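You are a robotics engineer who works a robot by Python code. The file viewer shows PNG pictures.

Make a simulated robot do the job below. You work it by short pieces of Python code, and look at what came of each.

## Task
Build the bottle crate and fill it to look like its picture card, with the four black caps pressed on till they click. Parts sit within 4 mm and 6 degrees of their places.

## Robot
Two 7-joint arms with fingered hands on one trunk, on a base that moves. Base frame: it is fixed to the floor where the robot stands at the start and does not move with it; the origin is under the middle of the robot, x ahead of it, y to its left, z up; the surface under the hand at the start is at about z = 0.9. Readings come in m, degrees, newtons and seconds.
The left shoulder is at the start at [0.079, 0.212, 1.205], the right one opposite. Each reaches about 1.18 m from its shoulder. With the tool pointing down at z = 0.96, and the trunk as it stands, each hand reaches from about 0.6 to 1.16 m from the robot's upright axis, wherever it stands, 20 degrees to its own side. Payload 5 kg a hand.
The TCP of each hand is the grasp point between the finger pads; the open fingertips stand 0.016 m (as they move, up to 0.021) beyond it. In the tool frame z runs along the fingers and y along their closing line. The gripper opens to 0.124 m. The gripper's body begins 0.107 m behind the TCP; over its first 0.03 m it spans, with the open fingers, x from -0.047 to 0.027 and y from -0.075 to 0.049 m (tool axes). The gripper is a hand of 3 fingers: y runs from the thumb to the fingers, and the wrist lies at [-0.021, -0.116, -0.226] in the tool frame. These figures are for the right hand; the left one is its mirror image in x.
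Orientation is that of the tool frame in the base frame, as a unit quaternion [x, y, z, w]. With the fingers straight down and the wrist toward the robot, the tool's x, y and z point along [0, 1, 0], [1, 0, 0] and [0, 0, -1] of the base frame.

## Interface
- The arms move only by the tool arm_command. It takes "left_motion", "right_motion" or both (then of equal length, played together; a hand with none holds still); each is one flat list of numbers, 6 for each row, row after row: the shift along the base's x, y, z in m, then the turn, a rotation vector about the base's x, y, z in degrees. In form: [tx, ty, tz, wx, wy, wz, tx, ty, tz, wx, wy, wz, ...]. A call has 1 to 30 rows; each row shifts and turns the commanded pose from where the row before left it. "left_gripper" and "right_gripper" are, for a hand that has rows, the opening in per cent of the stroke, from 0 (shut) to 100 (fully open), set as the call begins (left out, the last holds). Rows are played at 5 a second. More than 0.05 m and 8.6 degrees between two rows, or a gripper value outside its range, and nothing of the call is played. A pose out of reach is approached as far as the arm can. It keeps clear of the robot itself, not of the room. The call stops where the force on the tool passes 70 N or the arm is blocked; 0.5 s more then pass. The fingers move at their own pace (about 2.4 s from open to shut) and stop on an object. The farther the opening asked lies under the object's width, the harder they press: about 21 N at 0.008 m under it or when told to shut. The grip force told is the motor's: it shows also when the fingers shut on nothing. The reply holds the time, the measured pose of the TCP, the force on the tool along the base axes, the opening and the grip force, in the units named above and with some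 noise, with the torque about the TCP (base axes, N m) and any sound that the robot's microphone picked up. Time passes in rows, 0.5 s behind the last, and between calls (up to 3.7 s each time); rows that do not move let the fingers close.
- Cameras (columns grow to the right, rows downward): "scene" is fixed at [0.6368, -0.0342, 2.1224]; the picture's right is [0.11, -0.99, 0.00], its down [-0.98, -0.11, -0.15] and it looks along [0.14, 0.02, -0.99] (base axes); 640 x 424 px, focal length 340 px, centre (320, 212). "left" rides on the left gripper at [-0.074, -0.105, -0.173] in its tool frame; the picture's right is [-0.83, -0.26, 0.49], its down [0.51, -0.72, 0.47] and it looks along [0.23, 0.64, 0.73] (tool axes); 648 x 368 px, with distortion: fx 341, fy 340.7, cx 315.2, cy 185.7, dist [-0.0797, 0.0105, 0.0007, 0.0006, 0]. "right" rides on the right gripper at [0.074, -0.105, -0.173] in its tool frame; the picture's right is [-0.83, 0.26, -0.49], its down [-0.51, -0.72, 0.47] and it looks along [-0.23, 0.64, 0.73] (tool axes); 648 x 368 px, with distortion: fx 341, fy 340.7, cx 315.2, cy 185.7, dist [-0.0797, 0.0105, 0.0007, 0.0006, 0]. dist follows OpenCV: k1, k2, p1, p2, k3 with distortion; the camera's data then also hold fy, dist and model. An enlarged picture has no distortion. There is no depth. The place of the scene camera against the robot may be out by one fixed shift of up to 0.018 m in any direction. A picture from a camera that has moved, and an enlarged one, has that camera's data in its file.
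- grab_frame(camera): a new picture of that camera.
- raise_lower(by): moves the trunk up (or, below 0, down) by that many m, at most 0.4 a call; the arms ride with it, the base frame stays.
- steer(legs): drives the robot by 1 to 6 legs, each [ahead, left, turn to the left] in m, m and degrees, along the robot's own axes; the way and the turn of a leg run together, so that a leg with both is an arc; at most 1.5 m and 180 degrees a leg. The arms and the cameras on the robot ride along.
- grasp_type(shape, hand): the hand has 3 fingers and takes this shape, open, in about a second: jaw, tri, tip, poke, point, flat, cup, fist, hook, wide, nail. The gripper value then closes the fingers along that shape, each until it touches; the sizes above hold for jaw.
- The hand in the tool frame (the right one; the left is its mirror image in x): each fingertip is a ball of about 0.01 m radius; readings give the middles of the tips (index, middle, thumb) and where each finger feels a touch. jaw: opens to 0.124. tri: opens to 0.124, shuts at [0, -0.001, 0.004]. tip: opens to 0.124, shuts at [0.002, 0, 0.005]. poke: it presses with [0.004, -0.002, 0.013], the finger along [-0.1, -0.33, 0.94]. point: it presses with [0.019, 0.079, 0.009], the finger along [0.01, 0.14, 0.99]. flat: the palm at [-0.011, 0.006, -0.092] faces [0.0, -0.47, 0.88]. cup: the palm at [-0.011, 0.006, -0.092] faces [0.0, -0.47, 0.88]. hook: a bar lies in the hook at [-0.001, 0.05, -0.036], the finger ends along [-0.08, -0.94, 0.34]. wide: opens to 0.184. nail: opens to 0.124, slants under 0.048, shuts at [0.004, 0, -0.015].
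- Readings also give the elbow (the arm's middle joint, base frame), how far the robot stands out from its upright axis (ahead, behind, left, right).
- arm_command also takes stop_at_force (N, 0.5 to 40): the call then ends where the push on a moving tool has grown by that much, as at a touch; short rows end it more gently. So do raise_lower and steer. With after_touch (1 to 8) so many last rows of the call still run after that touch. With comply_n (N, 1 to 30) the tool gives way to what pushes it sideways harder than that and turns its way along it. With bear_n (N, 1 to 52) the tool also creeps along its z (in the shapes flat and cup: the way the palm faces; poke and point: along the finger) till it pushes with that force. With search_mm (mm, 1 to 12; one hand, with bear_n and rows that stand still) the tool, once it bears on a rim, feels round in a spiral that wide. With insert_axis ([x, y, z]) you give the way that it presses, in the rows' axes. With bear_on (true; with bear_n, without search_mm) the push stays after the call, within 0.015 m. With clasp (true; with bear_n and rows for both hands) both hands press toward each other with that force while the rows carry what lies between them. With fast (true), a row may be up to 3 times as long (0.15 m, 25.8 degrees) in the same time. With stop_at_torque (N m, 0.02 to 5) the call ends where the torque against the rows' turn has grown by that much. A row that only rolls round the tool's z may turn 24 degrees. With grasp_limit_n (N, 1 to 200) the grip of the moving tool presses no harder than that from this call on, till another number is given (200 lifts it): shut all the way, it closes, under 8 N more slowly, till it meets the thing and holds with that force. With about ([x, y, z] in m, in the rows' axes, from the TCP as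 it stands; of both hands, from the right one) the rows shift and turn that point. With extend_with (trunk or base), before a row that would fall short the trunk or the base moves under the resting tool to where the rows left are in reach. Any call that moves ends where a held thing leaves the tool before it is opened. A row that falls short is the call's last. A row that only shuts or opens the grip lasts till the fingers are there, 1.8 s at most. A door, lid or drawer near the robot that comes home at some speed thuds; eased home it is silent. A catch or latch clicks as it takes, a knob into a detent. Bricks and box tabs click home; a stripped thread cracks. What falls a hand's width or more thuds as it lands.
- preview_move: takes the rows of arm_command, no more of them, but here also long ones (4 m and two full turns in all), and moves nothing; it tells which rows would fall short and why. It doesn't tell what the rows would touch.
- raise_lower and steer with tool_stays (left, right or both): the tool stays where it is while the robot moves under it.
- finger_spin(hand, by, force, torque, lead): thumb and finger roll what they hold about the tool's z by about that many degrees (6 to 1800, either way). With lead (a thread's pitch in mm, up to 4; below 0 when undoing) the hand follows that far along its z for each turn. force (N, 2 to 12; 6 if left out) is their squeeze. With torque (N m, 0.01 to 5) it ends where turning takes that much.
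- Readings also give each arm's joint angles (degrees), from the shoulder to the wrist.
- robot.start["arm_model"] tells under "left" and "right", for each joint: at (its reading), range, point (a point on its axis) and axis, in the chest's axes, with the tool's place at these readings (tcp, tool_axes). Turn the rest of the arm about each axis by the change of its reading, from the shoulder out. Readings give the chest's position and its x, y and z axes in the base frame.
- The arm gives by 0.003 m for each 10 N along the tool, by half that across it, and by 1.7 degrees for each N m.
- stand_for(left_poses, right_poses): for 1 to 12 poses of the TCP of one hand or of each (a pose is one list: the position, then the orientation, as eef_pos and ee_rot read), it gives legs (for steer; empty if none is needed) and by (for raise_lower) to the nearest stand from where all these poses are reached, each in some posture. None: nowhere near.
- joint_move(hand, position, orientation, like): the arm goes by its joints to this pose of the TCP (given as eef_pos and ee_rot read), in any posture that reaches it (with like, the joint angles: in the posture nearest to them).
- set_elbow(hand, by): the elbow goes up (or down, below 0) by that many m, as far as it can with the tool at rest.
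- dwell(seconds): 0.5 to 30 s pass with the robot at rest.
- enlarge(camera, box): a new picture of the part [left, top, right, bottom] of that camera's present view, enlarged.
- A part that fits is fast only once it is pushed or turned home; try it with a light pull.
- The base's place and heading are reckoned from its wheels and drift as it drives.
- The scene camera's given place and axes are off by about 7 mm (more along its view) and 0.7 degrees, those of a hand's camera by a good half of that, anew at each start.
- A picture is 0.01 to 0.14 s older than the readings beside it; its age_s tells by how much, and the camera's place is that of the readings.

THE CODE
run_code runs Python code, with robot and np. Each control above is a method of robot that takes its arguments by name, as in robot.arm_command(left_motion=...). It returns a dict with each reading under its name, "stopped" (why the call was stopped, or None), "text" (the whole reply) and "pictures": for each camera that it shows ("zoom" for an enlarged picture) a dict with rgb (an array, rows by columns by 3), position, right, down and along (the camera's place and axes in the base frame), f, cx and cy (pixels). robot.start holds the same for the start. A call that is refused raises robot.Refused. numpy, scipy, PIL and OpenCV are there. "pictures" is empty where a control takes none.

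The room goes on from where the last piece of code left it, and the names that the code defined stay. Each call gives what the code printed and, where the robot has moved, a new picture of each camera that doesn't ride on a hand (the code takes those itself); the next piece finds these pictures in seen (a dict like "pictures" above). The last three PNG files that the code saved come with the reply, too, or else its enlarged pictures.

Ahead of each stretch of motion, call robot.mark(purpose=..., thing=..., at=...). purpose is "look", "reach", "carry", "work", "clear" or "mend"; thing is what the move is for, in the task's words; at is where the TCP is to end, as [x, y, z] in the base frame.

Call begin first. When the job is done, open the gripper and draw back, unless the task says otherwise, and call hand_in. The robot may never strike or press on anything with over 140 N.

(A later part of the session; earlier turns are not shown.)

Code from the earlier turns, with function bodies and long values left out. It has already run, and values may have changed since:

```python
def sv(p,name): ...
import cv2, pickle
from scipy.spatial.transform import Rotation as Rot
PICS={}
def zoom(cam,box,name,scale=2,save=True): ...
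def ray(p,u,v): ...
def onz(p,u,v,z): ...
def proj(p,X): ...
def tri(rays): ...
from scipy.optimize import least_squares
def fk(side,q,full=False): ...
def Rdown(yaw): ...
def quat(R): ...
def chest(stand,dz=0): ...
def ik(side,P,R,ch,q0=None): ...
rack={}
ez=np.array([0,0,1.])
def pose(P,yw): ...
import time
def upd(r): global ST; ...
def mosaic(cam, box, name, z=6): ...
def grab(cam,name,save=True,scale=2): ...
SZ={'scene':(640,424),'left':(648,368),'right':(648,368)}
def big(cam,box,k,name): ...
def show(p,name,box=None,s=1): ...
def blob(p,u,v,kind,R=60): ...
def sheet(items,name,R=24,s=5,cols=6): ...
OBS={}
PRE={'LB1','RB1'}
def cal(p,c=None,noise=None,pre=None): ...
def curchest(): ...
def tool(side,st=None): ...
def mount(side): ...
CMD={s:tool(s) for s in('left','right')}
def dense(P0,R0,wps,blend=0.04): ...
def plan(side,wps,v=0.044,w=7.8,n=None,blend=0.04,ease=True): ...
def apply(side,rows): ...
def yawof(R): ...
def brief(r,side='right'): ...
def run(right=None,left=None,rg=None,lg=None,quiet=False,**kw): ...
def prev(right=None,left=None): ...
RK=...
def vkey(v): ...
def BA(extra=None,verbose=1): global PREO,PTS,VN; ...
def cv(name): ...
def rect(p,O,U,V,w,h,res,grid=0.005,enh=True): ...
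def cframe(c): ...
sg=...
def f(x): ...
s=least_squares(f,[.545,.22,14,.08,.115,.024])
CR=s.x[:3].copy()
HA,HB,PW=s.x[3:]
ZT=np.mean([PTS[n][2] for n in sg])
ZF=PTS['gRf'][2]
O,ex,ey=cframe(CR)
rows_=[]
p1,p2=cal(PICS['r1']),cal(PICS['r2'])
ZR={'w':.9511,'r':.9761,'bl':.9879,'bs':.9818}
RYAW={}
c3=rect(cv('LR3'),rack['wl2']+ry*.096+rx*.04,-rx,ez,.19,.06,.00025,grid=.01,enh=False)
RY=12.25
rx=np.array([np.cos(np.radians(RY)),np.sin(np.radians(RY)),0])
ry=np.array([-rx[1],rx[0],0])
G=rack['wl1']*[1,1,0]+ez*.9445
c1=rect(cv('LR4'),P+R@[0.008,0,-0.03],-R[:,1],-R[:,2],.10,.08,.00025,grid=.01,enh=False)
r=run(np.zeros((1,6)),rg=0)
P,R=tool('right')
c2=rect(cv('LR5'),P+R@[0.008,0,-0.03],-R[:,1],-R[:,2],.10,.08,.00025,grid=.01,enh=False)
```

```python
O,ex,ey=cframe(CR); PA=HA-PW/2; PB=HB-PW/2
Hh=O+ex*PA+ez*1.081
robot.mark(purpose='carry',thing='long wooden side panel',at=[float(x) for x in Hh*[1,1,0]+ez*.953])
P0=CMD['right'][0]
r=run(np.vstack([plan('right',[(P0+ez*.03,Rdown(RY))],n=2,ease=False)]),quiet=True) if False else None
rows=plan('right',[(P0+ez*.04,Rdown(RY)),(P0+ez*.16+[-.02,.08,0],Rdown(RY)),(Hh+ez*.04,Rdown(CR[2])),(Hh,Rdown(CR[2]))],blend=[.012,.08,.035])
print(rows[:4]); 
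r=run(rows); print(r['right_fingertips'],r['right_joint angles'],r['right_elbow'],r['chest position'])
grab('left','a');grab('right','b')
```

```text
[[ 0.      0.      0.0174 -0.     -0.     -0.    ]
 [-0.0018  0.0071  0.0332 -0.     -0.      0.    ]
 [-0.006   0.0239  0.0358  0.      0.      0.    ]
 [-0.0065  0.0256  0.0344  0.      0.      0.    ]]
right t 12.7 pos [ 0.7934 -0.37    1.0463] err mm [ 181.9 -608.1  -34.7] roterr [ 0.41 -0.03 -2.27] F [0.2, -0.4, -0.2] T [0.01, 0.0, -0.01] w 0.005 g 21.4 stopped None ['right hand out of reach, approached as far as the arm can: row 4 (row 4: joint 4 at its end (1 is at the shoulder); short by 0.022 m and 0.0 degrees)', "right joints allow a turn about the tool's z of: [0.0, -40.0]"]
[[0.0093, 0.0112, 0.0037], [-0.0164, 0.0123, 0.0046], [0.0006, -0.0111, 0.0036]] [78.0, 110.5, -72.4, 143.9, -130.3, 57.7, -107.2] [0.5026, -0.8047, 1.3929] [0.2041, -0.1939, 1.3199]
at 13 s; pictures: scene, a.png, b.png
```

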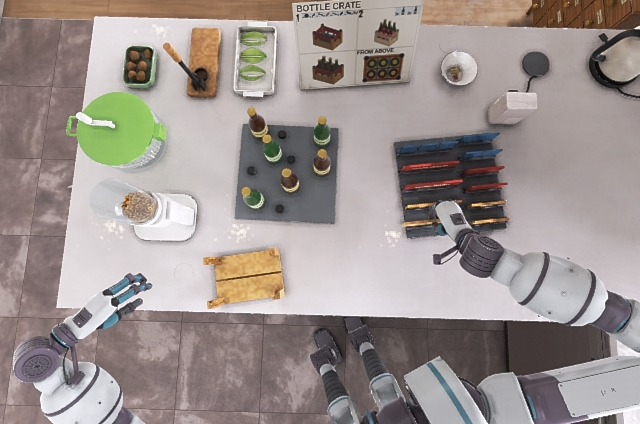

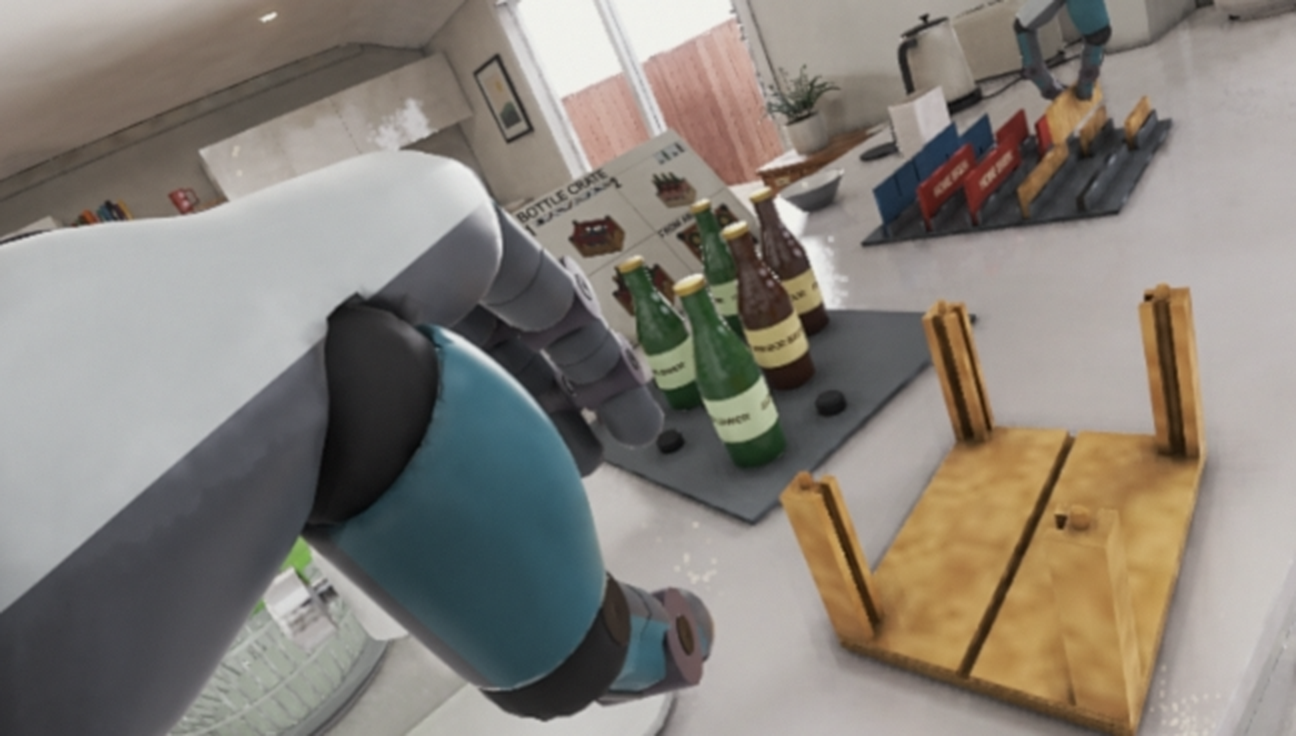

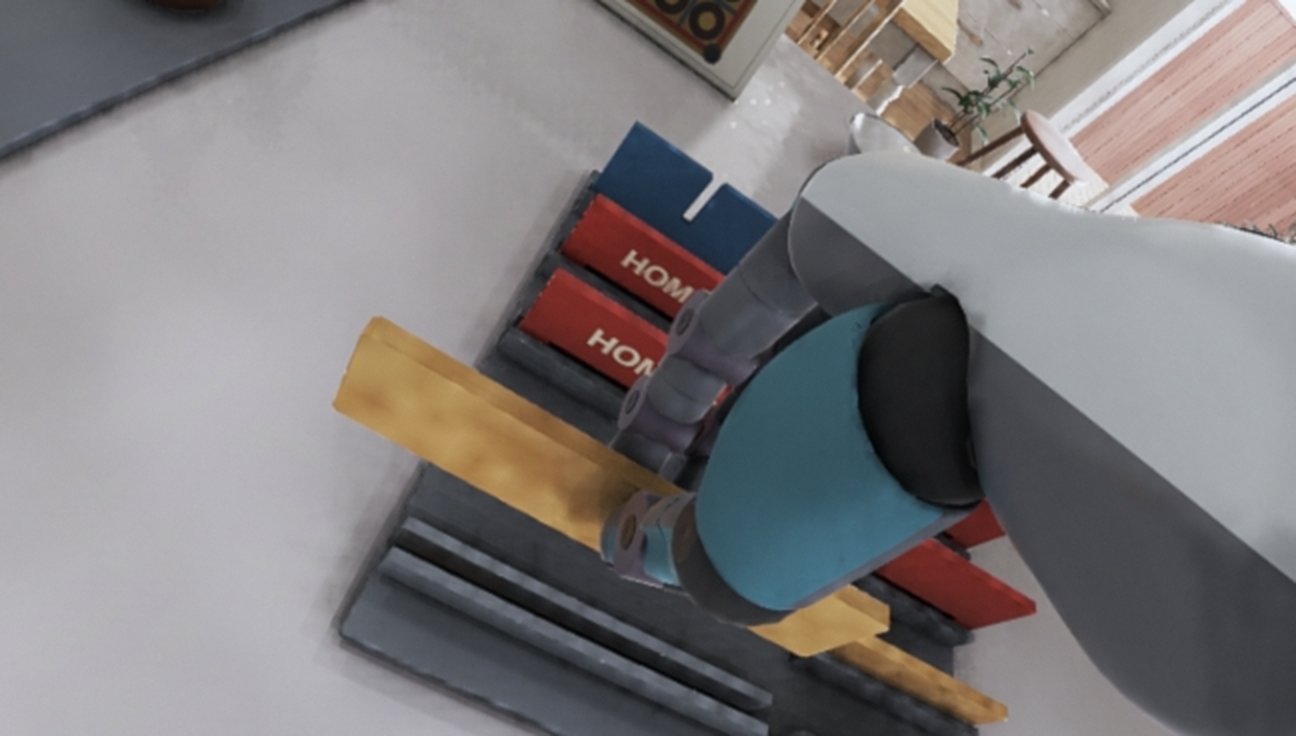

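```python
from scipy.ndimage import map_coordinates, gaussian_filter1d
def boxedges(lo,hi,trim=0.003):
    E=[]
    for ax in range(3):
        o=[a for a in range(3) if a!=ax]
        for s0 in(0,1):
            for s1 in(0,1):
                A=np.zeros(3);B=np.zeros(3); A[ax]=lo[ax];B[ax]=hi[ax]
                tr=min(trim,(hi[ax]-lo[ax])*.25); A[ax]+=tr;B[ax]-=tr
                A[o[0]]=B[o[0]]=(lo,hi)[s0][o[0]];A[o[1]]=B[o[1]]=(lo,hi)[s1][o[1]]
                n0=np.zeros(3);n0[o[0]]=2*s0-1;n1=np.zeros(3);n1[o[1]]=2*s1-1
                E.append((A,B,n0,n1))
    return E
def iscol(c,kind):
    r_,g_,b_=c[...,0],c[...,1],c[...,2]
    if kind=='w': return (r_-b_>0.3*r_)&(g_>0.5*r_)&(r_>g_)&(r_>60)
    if kind=='r': return (r_>1.6*g_)&(r_>1.6*b_)&(r_>40)&(g_<1.35*b_+8)
    if kind=='b': return (b_>1.4*r_)&(b_>1.15*g_)
    return np.ones(r_.shape,bool)
def fimg(p):
    if 'fi' not in p: p['fi']=p['rgb'].astype(np.float32)
    return p['fi']
def samp(im,uv):
    sh=uv.shape[:-1]; q=(uv.reshape(-1,uv.shape[-2],2)-.5).astype(np.float32)
    return cv2.remap(im,q[...,0],q[...,1],cv2.INTER_LINEAR).reshape(*sh,3)
def search(p,X,Tn,W,inner=None,kind=None,sil=None):
    """edge search along the normals; X points, Tn tangents, inner: points a little inside the body"""
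    uv=proj(p,X); t=proj(p,X+Tn*1e-3)-uv; t/=np.linalg.norm(t,axis=1)[:,None]; n=np.c_[-t[:,1],t[:,0]]
    if inner is not None: n*=np.sign(np.sum((uv-proj(p,inner))*n,1))[:,None]
    im=fimg(PICS[p['name']]) if 'name' in p else p['rgb'].astype(np.float32); h,w=im.shape[:2]
    s=np.arange(-W-5,W+5.01,.5); prof=np.mean([samp(im,uv[:,None]+n[:,None]*s[None,:,None]+t[:,None]*a) for a in(-3,-1.5,0,1.5,3)],0)
    g=np.linalg.norm(gaussian_filter1d(prof,2,axis=1,order=1),axis=2)*2
    sc=g*np.exp(-.5*(s/(W*.9))**2); sc[:,np.abs(s)>W]=0
    pk=np.zeros_like(sc,bool); pk[:,1:-1]=(g[:,1:-1]>=g[:,:-2])&(g[:,1:-1]>g[:,2:]); sc=sc*pk
    if kind: sc=sc*np.roll(iscol(prof,kind),6,axis=1)
    k=np.clip(sc.argmax(1),1,len(s)-2); i=np.arange(len(k)); a,b,c=g[i,k-1],g[i,k],g[i,k+1]
    off=s[k]+.5*np.clip(.5*(a-c)/(a-2*b+c-1e-9),-1,1)
    ok=(sc[i,k]>1.2)&(uv[:,0]>W+6)&(uv[:,0]<w-W-6)&(uv[:,1]>W+6)&(uv[:,1]<h-W-6)&(prof.sum(2).min(1)>0.5)
    return uv+n*off[:,None],n,np.clip(b/6,0,1),ok
def hits(o,X,boxes):
    """is the sight from o to X blocked by one of the boxes (lo,hi), all in one frame"""
    d=o-X; out=np.zeros(len(X),bool)
    for lo,hi in boxes:
        with np.errstate(all='ignore'):
            t0=(np.array(lo)+2e-4-X)/d;t1=(np.array(hi)-2e-4-X)/d
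        a=np.nanmax(np.minimum(t0,t1),1);b=np.nanmin(np.maximum(t0,t1),1); out|=(b>np.maximum(a,0))&(a<1)
    return out
def edgepts(E,oloc,step):
    X=[];T_=[];I=[];S=[]
    for A,B,n0,n1 in E:
        v0=(oloc-A)@n0>0;v1=(oloc-A)@n1>0
        if not(v0 or v1): continue
        L=np.linalg.norm(B-A); m=max(2,int(L/step)) if L>.05 else max(2,int(L/step*2))
        for t in np.linspace(0,1,m):
            x=A+(B-A)*t; X.append(x);T_.append((B-A)/L); S.append(v0!=v1)
            I.append(x-(n1 if v0 else n0)*1e-3)
    return np.array(X),np.array(T_),np.array(I),np.array(S)
def fitbody(views,P,R,E,kind,boxes=(),Ws=(14,7,3,2),prior=(.004,.004,.004,2,2,2),step=.004,occl=None,verbose=True,wv=None):
    """pose of a rigid body (edges E in its own frame) from edges in several views; prior in m and degrees, own axes"""
    P0,R0=P.copy(),R.copy(); x=np.zeros(6); pr=np.r_[prior[:3],np.radians(prior[3:])]
    def pose_(x): return P0+R0@x[:3],R0@Rot.from_rotvec(x[3:]).as_matrix()
    for W in Ws:
        P,R=pose_(x); M=[]
        for j,p in enumerate(views):
            ol=R.T@(p['position']-P); X,T_,I,S=edgepts(E,ol,step); m=~hits(ol,X,boxes)
            if occl: m&=~occl(p,X@R.T+P)
            X,T_,I,S=X[m],T_[m],I[m],S[m]
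            sc=p['f']/np.linalg.norm(p['position']-P)/4000
            q,n,w,ok=search(p,X@R.T+P,T_@R.T,max(2,W*min(sc,1.5)),I@R.T+P,kind)
            M.append((p,X[ok],q[ok],n[ok],w[ok]*(1 if wv is None else wv[j])))
        def f(x):
            P,R=pose_(x); return np.concatenate([np.sum((proj(p,X@R.T+P)-q)*n,1)*w for p,X,q,n,w in M if len(X)]+[x/pr*1.0])
        s=least_squares(f,x,x_scale=1e-3,loss='cauchy',f_scale=max(.7,W/5)); x=s.x
    P,R=pose_(x); sd=np.sqrt(np.diag(np.linalg.inv(s.jac.T@s.jac)))
    if verbose:
        print('  fit d',(x[:3]*1e3).round(2),np.degrees(x[3:]).round(2),'sd',(sd[:3]*1e3).round(2),np.degrees(sd[3:]).round(2),[(len(X),round(float(np.median(np.abs(np.sum((proj(p,X@R.T+P)-q)*n,1)))),2)) for p,X,q,n,w in M if len(X)])
    return P,R,M
def overlay(p,bodies,M=None,margin=40,size=None,box=None):
    im=p['rgb'].copy(); allp=[]
    for P,R,E,boxes,col in bodies:
        ol=R.T@(p['position']-P); X,_,_,_=edgepts(E,ol,.003); X=X[~hits(ol,X,boxes)]; uv=proj(p,X@R.T+P); allp.append(uv)
        for u in uv: cv2.circle(im,(int(round((u[0]-.5)*8)),int(round((u[1]-.5)*8))),7,col,-1,cv2.LINE_AA,3)
    a=allp[0]; h,w=im.shape[:2]
    x0,y0,x1,y1=box or (max(0,int(a[:,0].min()-margin)),max(0,int(a[:,1].min()-margin)),min(w,int(a[:,0].max()+margin)),min(h,int(a[:,1].max()+margin)))
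    c=im[y0:y1,x0:x1]
    if size: s=min(size[0]/c.shape[1],size[1]/c.shape[0]); c=cv2.resize(c,None,fx=s,fy=s,interpolation=cv2.INTER_CUBIC if s>1 else cv2.INTER_AREA)
    return c
def hcat(ims):
    h=max(i.shape[0] for i in ims); return np.hstack([np.pad(i,((0,h-i.shape[0]),(0,4),(0,0))) for i in ims])
def vcat(ims):
    w=max(i.shape[1] for i in ims); return np.vstack([np.pad(i,((0,4),(0,w-i.shape[1]),(0,0))) for i in ims])
NV=[0]
def look(cam,X,k,pad=10):
    """enlarged, calibrated picture that covers the points X"""
    g=robot.grab_frame(camera=cam)['pictures'][cam]; g['cam']=cam; uv=proj(cal(g),np.array(X)); W,H=SZ[cam]
    box=[max(0,uv[:,0].min()-pad),max(0,uv[:,1].min()-pad),min(W,uv[:,0].max()+pad),min(H,uv[:,1].max()+pad)]
    NV[0]+=1; name=f'{cam[0]}{NV[0]}'; big(cam,box,k,name); PICS[name]['name']=name; return cal(PICS[name])
def corners(P,R,lo,hi): return [P+R@np.array([x,y,z]) for x in(lo[0],hi[0]) for y in(lo[1],hi[1]) for z in(lo[2],hi[2])]
DIM={'wl':(.1925,.0078,.045),'ws':(.1242,.0078,.045),'rl':(.1928,.0078,.070),'rs':(.1243,.0078,.070),'bl':(.1965,.0059,.082),'bs':(.1285,.0059,.076)}
def plate(kind):
    L,T_,H=DIM[kind]; lo,hi=np.array([-L/2,-T_/2,0]),np.array([L/2,T_/2,H]); return boxedges(lo,hi),lo,hi
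E,lo,hi=plate('wl'); P,R=tool('right'); Pp=P+R@[0,0,-.0066]
vr=look('right',corners(Pp,R,lo,hi),3); vl=look('left',corners(Pp,R,lo,hi),6); vs=look('scene',corners(Pp,R,lo,hi),6)
for V in([vr],[vl,vs],[vr,vl,vs]):
    Pf,Rf,M=fitbody(V,Pp,R,E,'w')
show(vcat([overlay(vr,[(Pf,Rf,E,[],(0,255,255))],size=(1400,900)),hcat([overlay(v,[(Pf,Rf,E,[],(0,255,255))],size=(700,400)) for v in(vl,vs)])]),'a')
```

```text
fit d [ 0.62  1.32 -3.67] [ 2.33 -0.62  0.4 ] sd [0.26 0.32 0.48] [0.2  0.32 0.22] [(127, 0.42)]
  fit d [-0.35  1.25 -0.66] [ 1.92  0.21 -0.26] sd [0.36 0.1  0.12] [0.24 0.09 0.06] [(151, 0.49), (116, 0.52)]
  fit d [ 0.24  0.8  -4.53] [ 2.16 -0.11  0.06] sd [0.08 0.07 0.13] [0.11 0.1  0.04] [(128, 0.61), (72, 1.01), (114, 0.61)]
at 13 s; pictures: a.png
```

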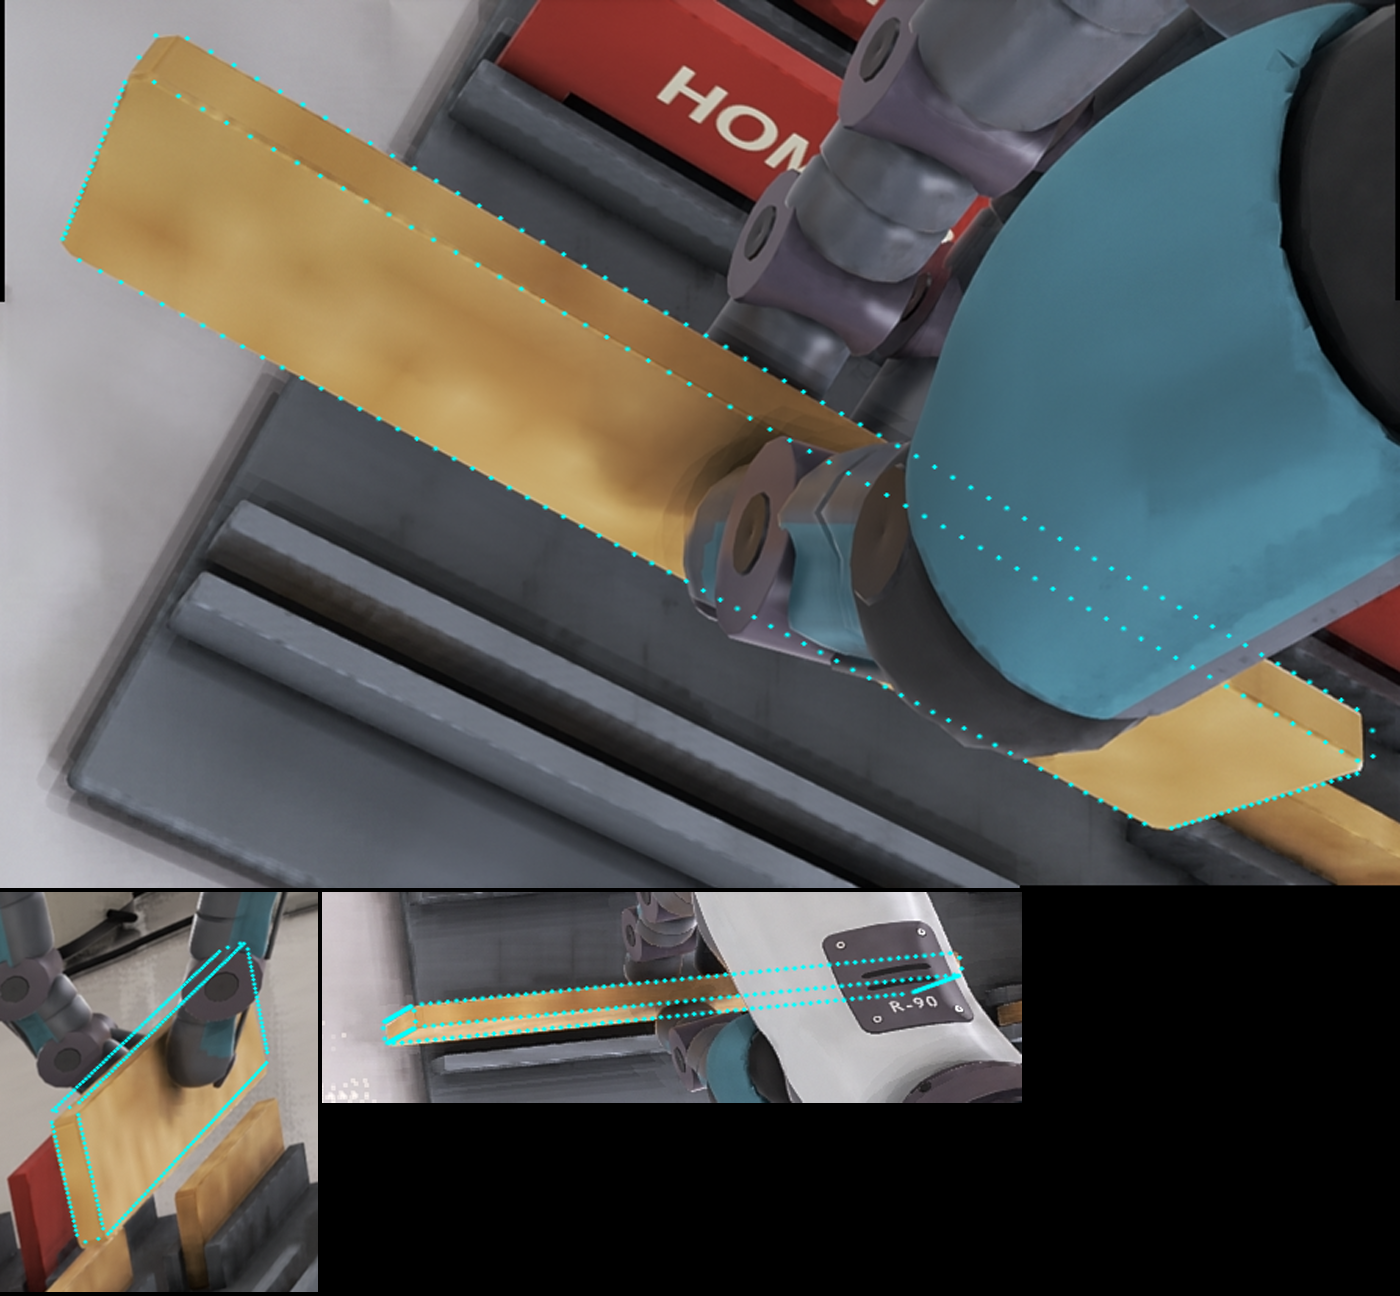

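```python
CD=dict(HA=HA,HB=HB,PW=PW,GW=.0095,GD=.0059,ZT=ZT,ZF=ZF,FG=.0075)
def crate(D=None):
    D=CD if D is None else D; a,b,pw,gw,gd,zt,zf,fg=[D[k] for k in('HA','HB','PW','GW','GD','ZT','ZF','FG')]
    E=[];B=[]; h=pw/2; g=gw/2; i=h-gd
    poly=[(h,h),(-h,h),(-h,g),(-i,g),(-i,-g),(-h,-g),(-h,-h),(-g,-h),(-g,-i),(g,-i),(g,-h),(h,-h)]
    for sx in(1,-1):
        for sy in(1,-1):
            c=np.array([sx*(a-h),sy*(b-h),0]); S=np.array([sx,sy,1.]); V=[c+S*np.array([x,y,0]) for x,y in poly]; N=[]
            for k in range(12):
                d=np.array(poly[(k+1)%12])-poly[k]; N.append(S*np.array([d[1],-d[0],0])/np.linalg.norm(d))
            for k in range(12):
                A,Bq=V[k],V[(k+1)%12]; u=(Bq-A)/np.linalg.norm(Bq-A)
                E.append((A+ez*zt+u*.0015,Bq+ez*zt-u*.0015,ez,N[k]))
                if k not in(3,4,8,9): E.append((A+ez*(zf+.008),A+ez*(zt-.002),N[k-1],N[k]))
            for (x0,y0,x1,y1) in[(-i,-i,h,h),(-h,g,h,h),(g,-h,h,h),(-h,-h,-g,-g)]:
                p0,p1=c+S*[x0,y0,0],c+S*[x1,y1,0]; B.append((np.minimum(p0,p1)+ez*zf,np.maximum(p0,p1)+ez*zt))
            B.append((c+[-.0042,-.0042,zt],c+[.0042,.0042,zt+.008]))
    X,Y=np.eye(3)[0],np.eye(3)[1]
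    for s in(1,-1):
        E.append((np.array([s*a,-b+pw+.004,zf]),np.array([s*a,b-pw-.004,zf]),ez,s*X))
        E.append((np.array([s*fg/2,-b+.004,zf]),np.array([s*fg/2,b-.004,zf]),ez,-s*X))
        for t in(1,-1): E.append((np.array([t*.008,s*b,zf]),np.array([t*(a-pw-.004),s*b,zf]),ez,s*Y))
    return E,B
def cpose(c): O,ex,ey=cframe(c); return O,np.array([ex,ey,ez]).T
def nz(p,n):
    q=dict(p); A=Rot.from_rotvec(n[3:]).as_matrix(); q.update(position=p['position']+n[:3],right=A@p['right'],down=A@p['down'],along=A@p['along']); return q
def meas(p,P,R,E,boxes,W,kind,step=.004,occl=None):
    ol=R.T@(p['position']-P); X,T_,I,S=edgepts(E,ol,step); m=~hits(ol,X,boxes)
    if occl is not None: m&=~occl(p,X@R.T+P)
    idx=np.where(m)[0]
    if len(idx)==0: return idx,np.zeros((0,2)),np.zeros((0,2)),np.zeros(0),X
    sc=p['f']/np.linalg.norm(p['position']-(X.mean(0)@R.T+P))/4000
    q,n,w,ok=search(p,X[m]@R.T+P,T_[m]@R.T,max(2,W*min(sc,1.5)),I[m]@R.T+P,kind)
    return idx[ok],q[ok],n[ok],w[ok],X
for n in('LC3','SB2'): PICS[n]['name']=n
V=[cv('LC3'),cv('SB2')]; keys=list(CD)
x=np.r_[CR,np.zeros(6),[CD[k] for k in keys]]
def fixedpts(D,ol,ref):
    E,_=crate(D); X=[]
    for (A,B,n0,n1),(A0,B0,_,_) in zip(E,ref):
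        if not((ol-A0)@n0>0 or (ol-A0)@n1>0): continue
        L=np.linalg.norm(B0-A0); m=max(2,int(L/.004)) if L>.05 else max(2,int(L/.004*2))
        X.append(A+(B-A)*np.linspace(0,1,m)[:,None])
    return np.vstack(X)
for W in(6,4,3,2):
    D=dict(zip(keys,x[9:])); E,B=crate(D); P,R=cpose(x[:3]); VV=[nz(V[0],x[3:9]),V[1]]
    MM=[meas(p,P,R,E,B,W,'w') for p in VV]; OL=[R.T@(p['position']-P) for p in VV]
    def f(x):
        D=dict(zip(keys,x[9:])); P,R=cpose(x[:3]); out=[]
        for p,(i,q,n,w,_),ol in zip([nz(V[0],x[3:9]),V[1]],MM,OL):
            X=fixedpts(D,ol,E)[i]; out.append(np.sum((proj(p,X@R.T+P)-q)*n,1)*w)
        return np.concatenate(out+[x[3:9]/([.0003]*3+[.001]*3),[(D['ZT']-ZT)/.0002]])
    s=least_squares(f,x,x_scale=np.r_[1e-3,1e-3,.1,[1e-3]*14],loss='cauchy',f_scale=.8); x=s.x
    print(x[:3],(x[3:6]*1e3).round(2),np.degrees(x[6:9]).round(2),{k:round(v*1e3,2) for k,v in zip(keys,x[9:])},[len(m[0]) for m in MM],np.median(np.abs(s.fun)))
CD=dict(zip(keys,x[9:])); CR=x[:3].copy(); E,B=crate(); P,R=cpose(CR)
show(overlay(nz(V[0],x[3:9]),[(P,R,E,B,(0,0,255))]),'a'); show(overlay(V[1],[(P,R,E,B,(0,0,255))],size=(1300,900)),'b')
```

```text
[ 0.544   0.2206 14.4709] [ 0.04 -0.26 -0.47] [-0.04 -0.03 -0.01] {'HA': np.float64(81.45), 'HB': np.float64(115.48), 'PW': np.float64(23.72), 'GW': np.float64(9.22), 'GD': np.float64(5.87), 'ZT': np.float64(1027.72), 'ZF': np.float64(914.6), 'FG': np.float64(6.81)} [895, 1002] 0.27321676537785045
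[ 0.544   0.2206 14.4722] [ 0.09 -0.32 -0.46] [-0.03 -0.02 -0.01] {'HA': np.float64(81.45), 'HB': np.float64(115.48), 'PW': np.float64(23.73), 'GW': np.float64(9.22), 'GD': np.float64(5.86), 'ZT': np.float64(1027.71), 'ZF': np.float64(914.6), 'FG': np.float64(6.8)} [896, 1000] 0.27475958733504124
[ 0.544   0.2206 14.4732] [ 0.1  -0.33 -0.49] [-0.04 -0.02 -0.01] {'HA': np.float64(81.45), 'HB': np.float64(115.49), 'PW': np.float64(23.73), 'GW': np.float64(9.22), 'GD': np.float64(5.86), 'ZT': np.float64(1027.71), 'ZF': np.float64(914.6), 'FG': np.float64(6.8)} [896, 1001] 0.27590495339469256
[ 0.544   0.2206 14.4725] [ 0.1  -0.34 -0.48] [-0.03 -0.02 -0.01] {'HA': np.float64(81.45), 'HB': np.float64(115.48), 'PW': np.float64(23.73), 'GW': np.float64(9.22), 'GD': np.float64(5.85), 'ZT': np.float64(1027.71), 'ZF': np.float64(914.61), 'FG': np.float64(6.8)} [893, 1000] 0.27327759491119097
at 13 s; pictures: a.png, b.png
```

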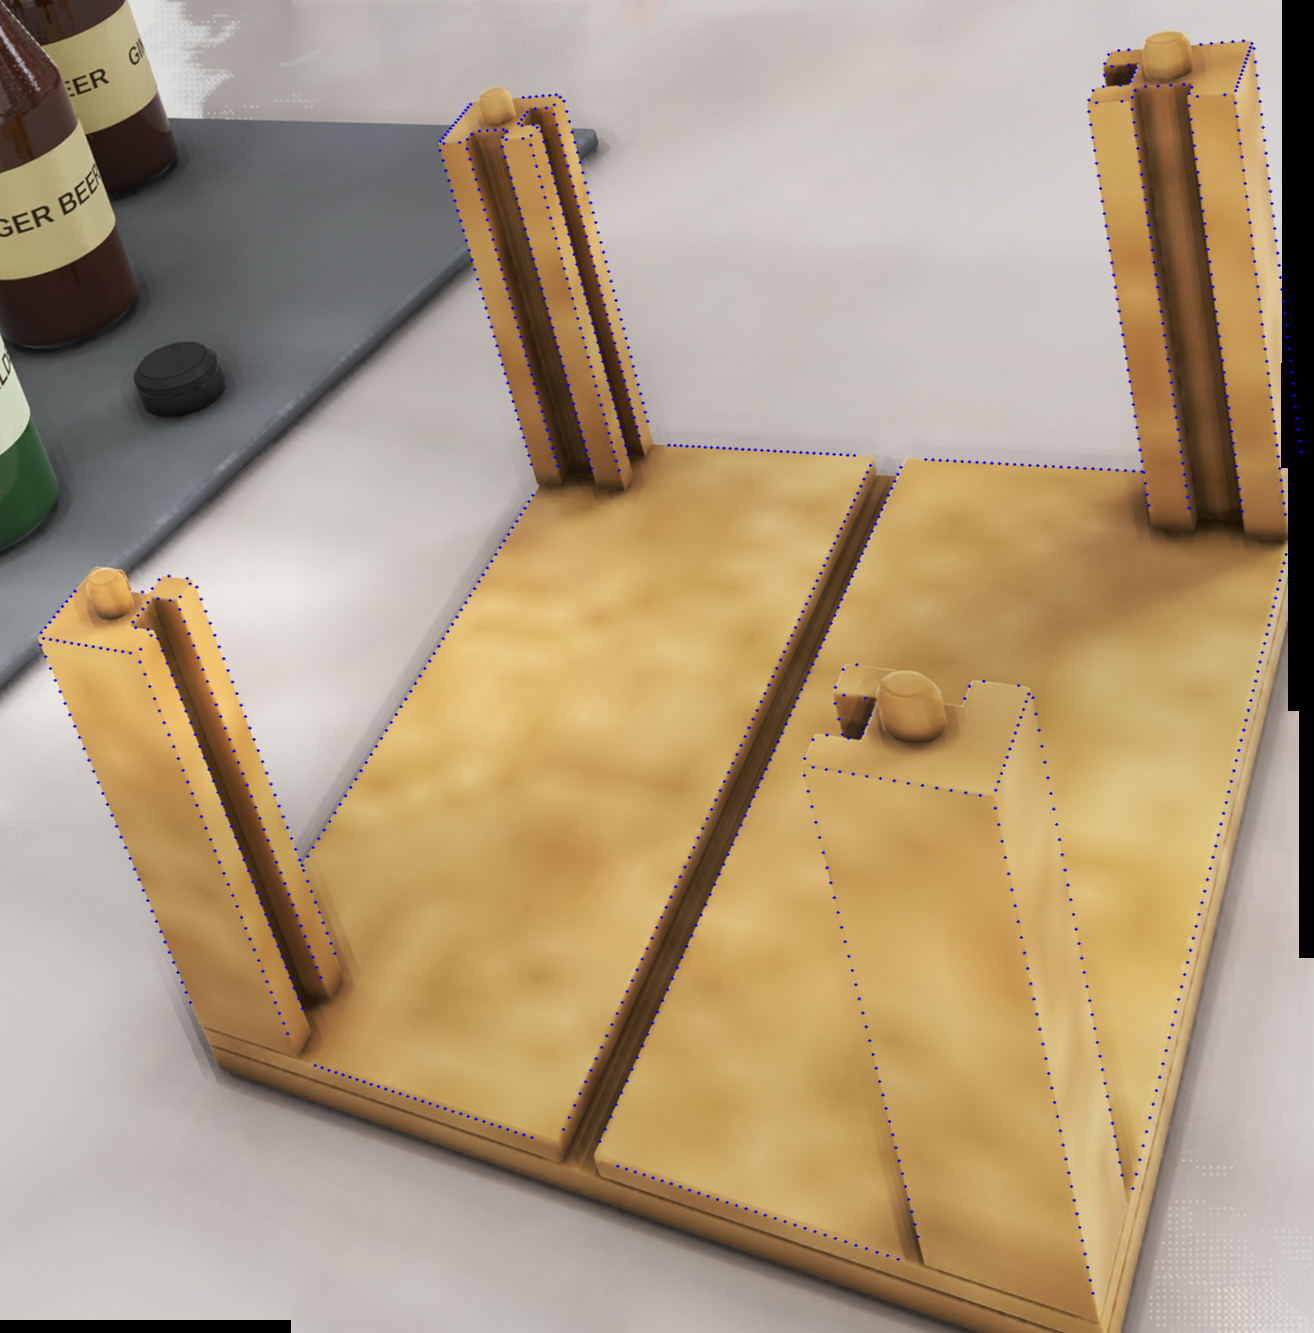

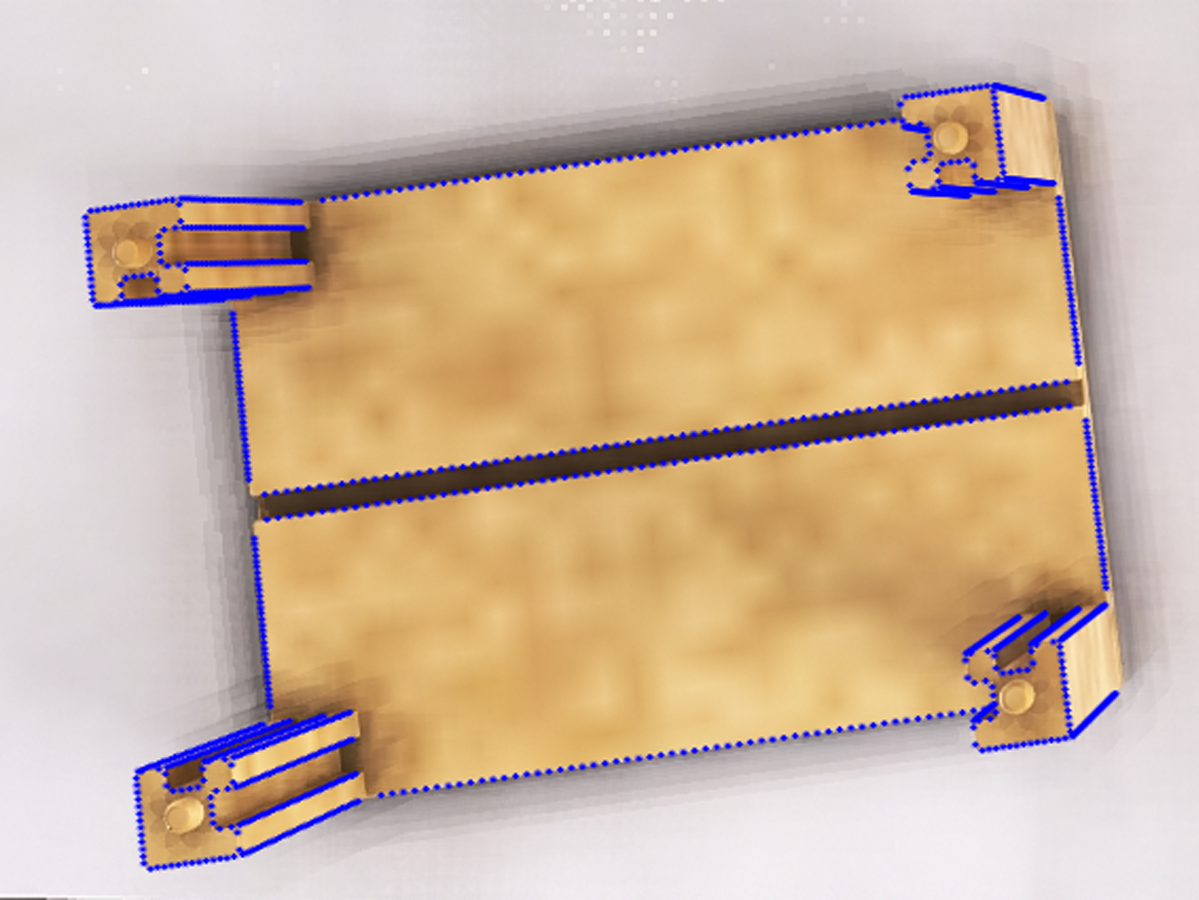

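```python
PA=CD['HA']-CD['PW']/2; PB=CD['HB']-CD['PW']/2; ZF=CD['ZF']; ZT=CD['ZT']
def tool_for(Pp,Rp,IH): R=Rp@IH[1].T; return Pp-R@IH[0],R
def reach_ok(rows,side='right'):
    t=robot.preview_move(**{side+'_motion':[float(x) for x in np.ravel(rows)]})['text']
    ok=t.startswith('every row is in reach')
    if not ok: print('PREVIEW:',t)
    return ok
_run=run
def run(right=None,left=None,rg=None,lg=None,quiet=False,check=True,**kw):
    if check and right is not None and np.abs(right).sum()>0.02:
        if not reach_ok(right): raise RuntimeError('not in reach')
    r=_run(right,left,rg,lg,quiet,**kw)
    if 'out of reach' in r['text']:
        CMD['right']=tool('right'); print('RESYNC')
    return r
CMD['right']=(tool('right')[0]-[.001,-.001,0],Rdown(RY))
IH=(np.array([0,.001,-.0073]),Rot.from_rotvec(np.radians([2.1,0,0])).as_matrix())
O,ex,ey=cframe(CR)
Ph,Rh=tool_for(O+ex*PA+ez*(ZT+.013+.045),Rdown(CR[2]),IH)
P0=CMD['right'][0]
rows=plan('right',[([.85,-.2,1.10],Rdown(RY+1)),(Ph+ez*.035,Rh),(Ph,Rh)],blend=[.1,.03]); print(len(rows))
robot.mark(purpose='carry',thing='long wooden side panel',at=[float(x) for x in Ph*[1,1,0]+ez*.953])
r=run(rows); print(r['right_fingertips'],r['right_joint angles'],r['right_elbow'],r['chest position'])
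grab('left','a');grab('right','b')
```

```text
18
right t 16.7 pos [0.6113 0.2342 1.0817] err mm [ 0.7 -3.6  3.3] roterr [-0.11  0.13 -0.25] F [0.4, -0.5, -0.3] T [0.0, 0.04, -0.02] w 0.0048 g 20.9 stopped None ["right joints allow a turn about the tool's z of: [270.0, -90.0]"]
[[0.0093, 0.0112, 0.0037], [-0.0164, 0.0106, 0.0036], [0.0006, -0.0111, 0.0036]] [117.2, 13.3, -98.6, 113.6, -119.7, 100.2, -61.2] [0.7699, -0.157, 1.3736] [0.2035, -0.1936, 1.3192]
at 17 s; pictures: scene, a.png, b.png
```

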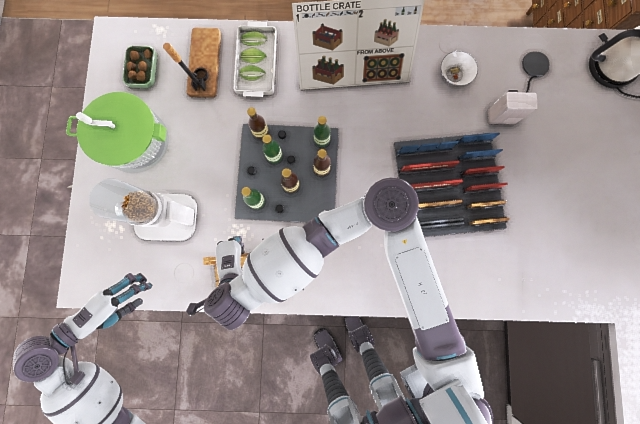

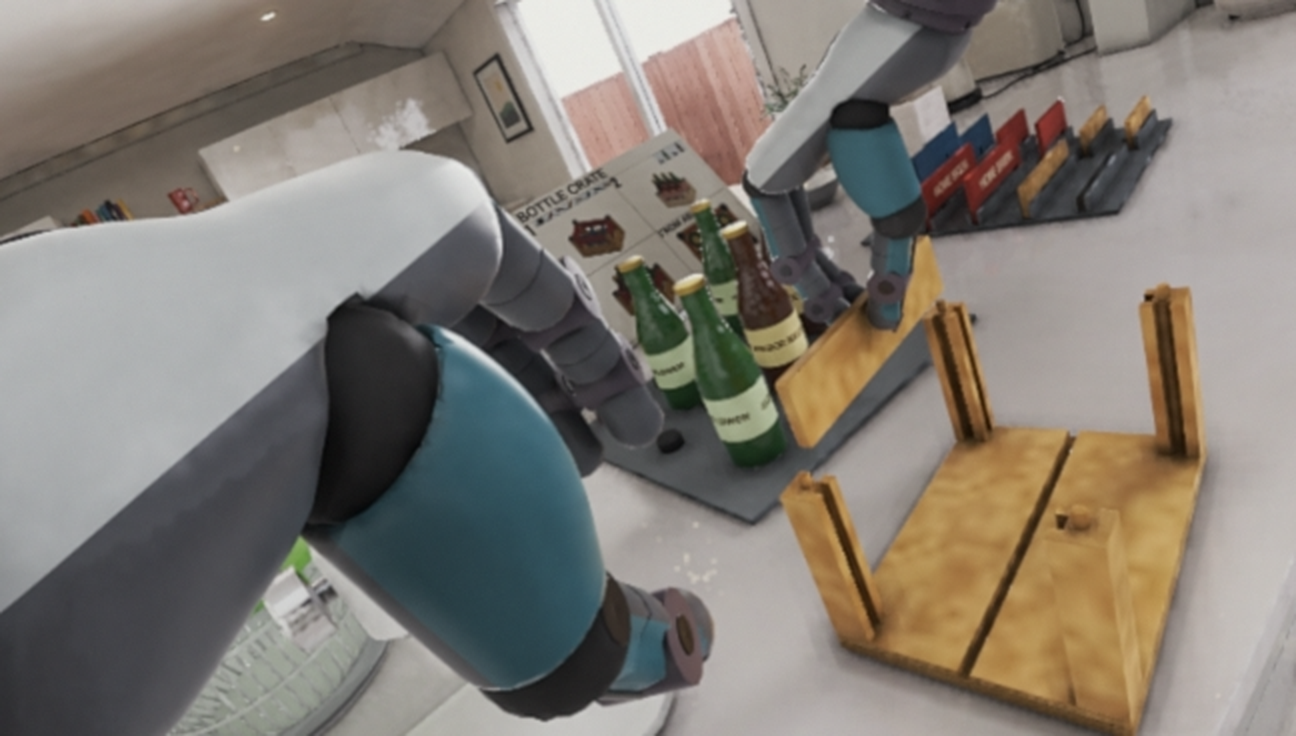

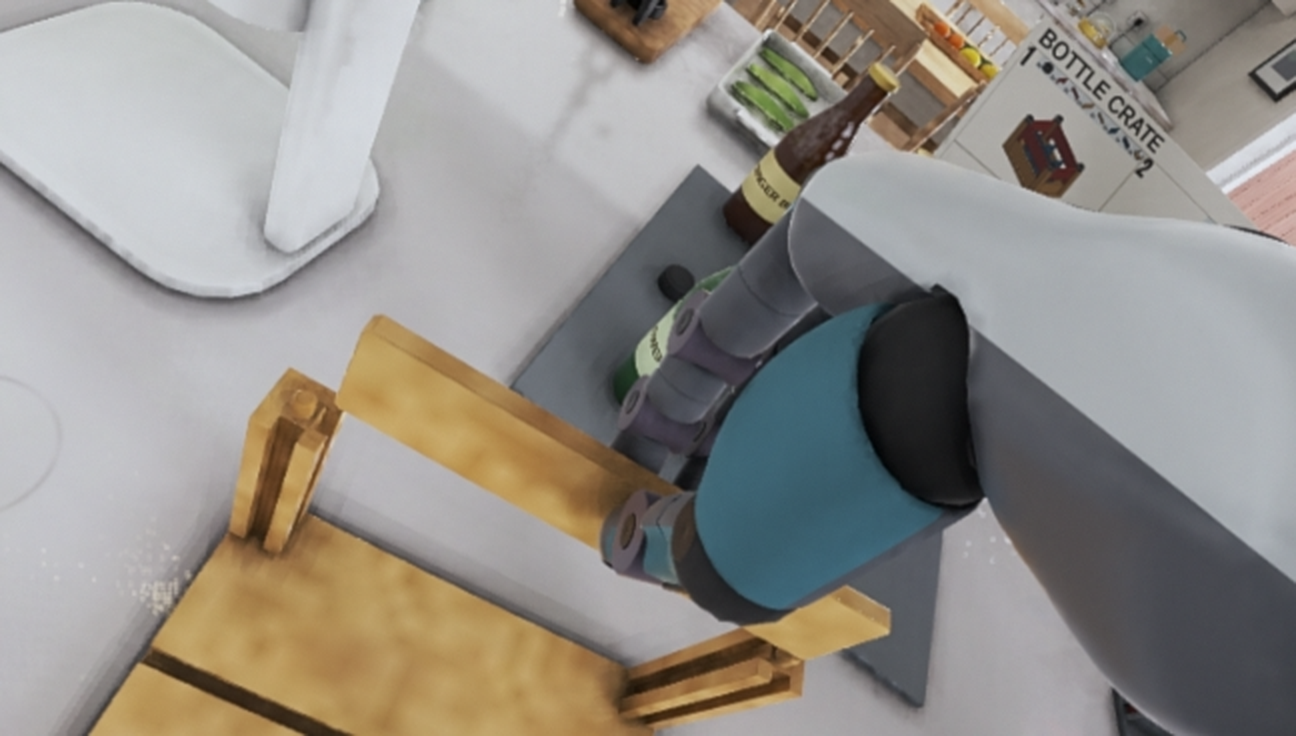

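```python
PLACED=[]   # boxes in the crate's frame that hide things
def boxocc(bodies):
    def f(p,X):
        out=np.zeros(len(X),bool)
        for P,R,B in bodies: out|=hits(R.T@(p['position']-P),(X-P)@R,B)
        return out
    return f
def handocc(p,X):
    """rough: is X hidden by the right hand's fingers and body"""
    P,R=tool('right'); o=R.T@(p['position']-P); Y=(X-P)@R
    B=[([-.012,-.036,-.016],[.012,-.004,.015]),([-.013,-.05,-.05],[.013,-.016,-.005]),([-.016,-.06,-.12],[.02,-.012,-.045]),([-.028,.004,-.016],[.02,.038,.015]),([-.03,.02,-.10],[.024,.05,-.01]),([-.04,-.065,-.17],[.03,.045,-.09])]
    if p['cam']=='right': B=B[:2]+B[3:5]
    out=hits(o,Y,B)
    if p['cam']=='right':
        A=np.array([p['right'],p['down'],p['along']]); c=(X-p['position'])@A.T; uv=c[:,:2]/c[:,2:]*341+[315,186]
        out|=np.array([cv2.pointPolygonTest(HM,(float(u),float(v)),False)>=0 for u,v in uv],bool)
    return out
HM=np.array([[385,95],[430,66],[480,75],[700,115],[700,400],[560,380],[492,258],[400,316],[365,316],[330,290],[332,245],[352,190],[388,160]],np.float32)
def jointfit(views,Pp,Rp,E,kind,pbox,Ws=(14,8,4,2.5,2),fixc=False,verbose=True,pprior=(.005,.005,.005,3,3,2),cn=None):
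    EC,BC=crate(); BC=BC+PLACED; nv=len(views); x=np.zeros(9+6*nv)
    cp={'scene':[.00015]*3+[.0001]*3,'left':[.001]*3+[.002]*3,'right':[.0025]*3+[.004]*3}
    pr=np.r_[[.004,.004,np.radians(2)],pprior[:3],np.radians(pprior[3:]),np.concatenate([cp[v['cam']] for v in views])]
    def un(x):
        c=CR+np.r_[x[:2],np.degrees(x[2])]
        return c,cpose(c),(Pp+Rp@x[3:6],Rp@Rot.from_rotvec(x[6:9]).as_matrix()),[nz(v,x[9+6*j:15+6*j]) for j,v in enumerate(views)]
    for W in Ws:
        c,(Pc,Rc),(P,R),VV=un(x); M=[]
        o1=boxocc([(P,R,pbox)]) if E else (lambda p,X:np.zeros(len(X),bool)); o2=boxocc([(Pc,Rc,BC)])
        for j,p in enumerate(VV):
            i,q,n,w,X=meas(p,Pc,Rc,EC,BC,W,'w',occl=lambda p,X:o1(p,X)|handocc(p,X))
            if len(i): M.append((j,0,X[i],q,n,w))
            if E:
                i,q,n,w,X=meas(p,P,R,E,pbox if len(pbox)>1 else [],W,kind,step=.003,occl=lambda p,X:o2(p,X)|handocc(p,X))
                if len(i): M.append((j,1,X[i],q,n,w))
        def f(x,det=False):
            c,B0,B1,VV=un(x); out=[np.sum((proj(VV[j],X@(B0,B1)[b][1].T+(B0,B1)[b][0])-q)*n,1)*(1 if det else w) for j,b,X,q,n,w in M]
            return out if det else np.concatenate(out+[x/pr*2])
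        s=least_squares(f,x,x_scale=1e-3,loss='cauchy',f_scale=max(.8,W/4),max_nfev=40); x=s.x
    c,(Pc,Rc),(P,R),VV=un(x)
    if verbose:
        print(' crate',c,'d',(x[:2]*1e3).round(2),np.degrees(x[2]).round(2),' body d',(x[3:6]*1e3).round(2),np.degrees(x[6:9]).round(2))
        for j,v in enumerate(views): print('  ',v['cam'],(x[9+6*j:12+6*j]*1e3).round(1),np.degrees(x[12+6*j:15+6*j]).round(2),[(('crate','body')[m[1]],len(e),round(float(np.median(np.abs(e))),2)) for m,e in zip(M,f(x,True)) if m[0]==j])
    return dict(c=c,P=P,R=R,V=VV,E=E,pbox=pbox)
SLOT={'far':((PA,0),0),'near':((-PA,0),0),'right':((0,-PB),90),'left':((0,PB),90),'mid':((0,0),0)}
def slotpose(slot,c):
    (a,b),yw=SLOT[slot]; O,ex,ey=cframe(c); return O+ex*a+ey*b,Rdown(c[2]+yw)
def report(F,kind,slot):
    L,T_,H=DIM[kind]; S,Rs=slotpose(slot,F['c']); out={}
    for nm,v in(('bot+',[L/2,0,H]),('bot-',[-L/2,0,H]),('top+',[L/2,0,0]),('top-',[-L/2,0,0])):
        X=F['P']+F['R']@v; d=Rs.T@(X-S); out[nm]=(round((d[0]-v[0])*1e3,2),round(d[1]*1e3,2),round((X[2]-ZT)*1e3,1))
    print(' (along, across, over post top) mm',{k:tuple(map(float,v)) for k,v in out.items()},'rot',np.degrees(Rot.from_matrix(Rs.T@F['R']).as_rotvec()).round(2))
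def showfit(F,name='a',size=(760,700)):
    EC,BC=crate(); Pc,Rc=cpose(F['c'])
    b=([(F['P'],F['R'],F['E'],[],(0,255,255))] if F['E'] else [])+[(Pc,Rc,EC,BC+PLACED,(0,0,255))]
    show(hcat([overlay(v,b,margin=130,size=size) for v in F['V']]),name)
def cratepts(zs=(ZF,ZT)):
    Pc,Rc=cpose(CR); return corners(Pc,Rc,[-CD['HA'],-CD['HB'],zs[0]],[CD['HA'],CD['HB'],zs[1]])
def hover(kind,slot,IH,cams=('left','right'),show_=True,**kw):
    E,lo,hi=plate(kind); P,R=tool('right'); Pp,Rp=P+R@IH[0],R@IH[1]
    V=[look(c,corners(Pp,Rp,lo,hi)+cratepts(),{'left':5,'right':2.5,'scene':6}[c]) for c in cams]
    F=jointfit(V,Pp,Rp,E,kind[0],[(lo,hi)],**kw); report(F,kind,slot); F['V0']=V; F['tool']=(P,R)
    print(' in hand',(R.T@(F['P']-P)*1e3).round(1),np.degrees(Rot.from_matrix(R.T@F['R']).as_rotvec()).round(2))
    if show_: showfit(F)
    return F
t=time.time(); F=hover('wl','far',IH); print(time.time()-t)
E,lo,hi=plate('wl')
for v in F['V0']:
    F1=jointfit([v],F['P'],F['R'],E,'w',[(lo,hi)]); report(F1,'wl','far')
```

```text
crate [ 0.5446  0.2216 14.5022] d [0.69 1.03] 0.03  body d [ 2.09 -0.59 -2.39] [-1.   -0.16  0.78]
   left [ 0.1 -0.2 -1.1] [-0.14 -0.17  0.  ] [('crate', 896, 0.26), ('body', 143, 0.65)]
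   right [-1.  1. -0.] [-0.02 -0.09 -0.03] [('crate', 483, 0.18), ('body', 154, 0.43)]
 (along, across, over post top) mm {'bot+': (-2.63, 0.73, 18.3), 'bot-': (-2.6, -2.84, 19.1), 'top+': (-2.44, 0.06, 63.3), 'top-': (-2.4, -3.51, 64.1)} rot [-0.85 -0.24  1.06]
 in hand [ 2.1  0.5 -9.7] [ 1.1  -0.18  0.77]
15.9928457736969
 crate [ 0.5445  0.2218 14.4929] d [0.53 1.17] 0.02  body d [-10.9   15.92  12.86] [ 3.83  3.19 -3.31]
   left [-0.  -0.  -1.1] [-0.14 -0.18 -0.01] [('crate', 896, 0.26), ('body', 139, 0.44)]
 (along, across, over post top) mm {'bot+': (-11.76, 8.25, 11.3), 'bot-': (-11.35, 15.63, 1.2), 'top+': (-14.03, 10.61, 56.2), 'top-': (-13.62, 17.99, 46.1)} rot [ 2.96  2.96 -2.28]
 crate [ 0.5449  0.2206 14.5487] d [0.93 0.03] 0.08  body d [-0.49  0.87  1.02] [ 0.68 -0.45  0.36]
   right [-0.7  0.1 -0.1] [-0.03 -0.07  0.  ] [('crate', 485, 0.17), ('body', 155, 0.39)]
 (along, across, over post top) mm {'bot+': (-2.54, 1.76, 16.6), 'bot-': (-2.46, -3.19, 18.8), 'top+': (-2.0, 1.64, 61.6), 'top-': (-1.92, -3.31, 63.8)} rot [-0.17 -0.68  1.47]
at 17 s; pictures: a.png
```

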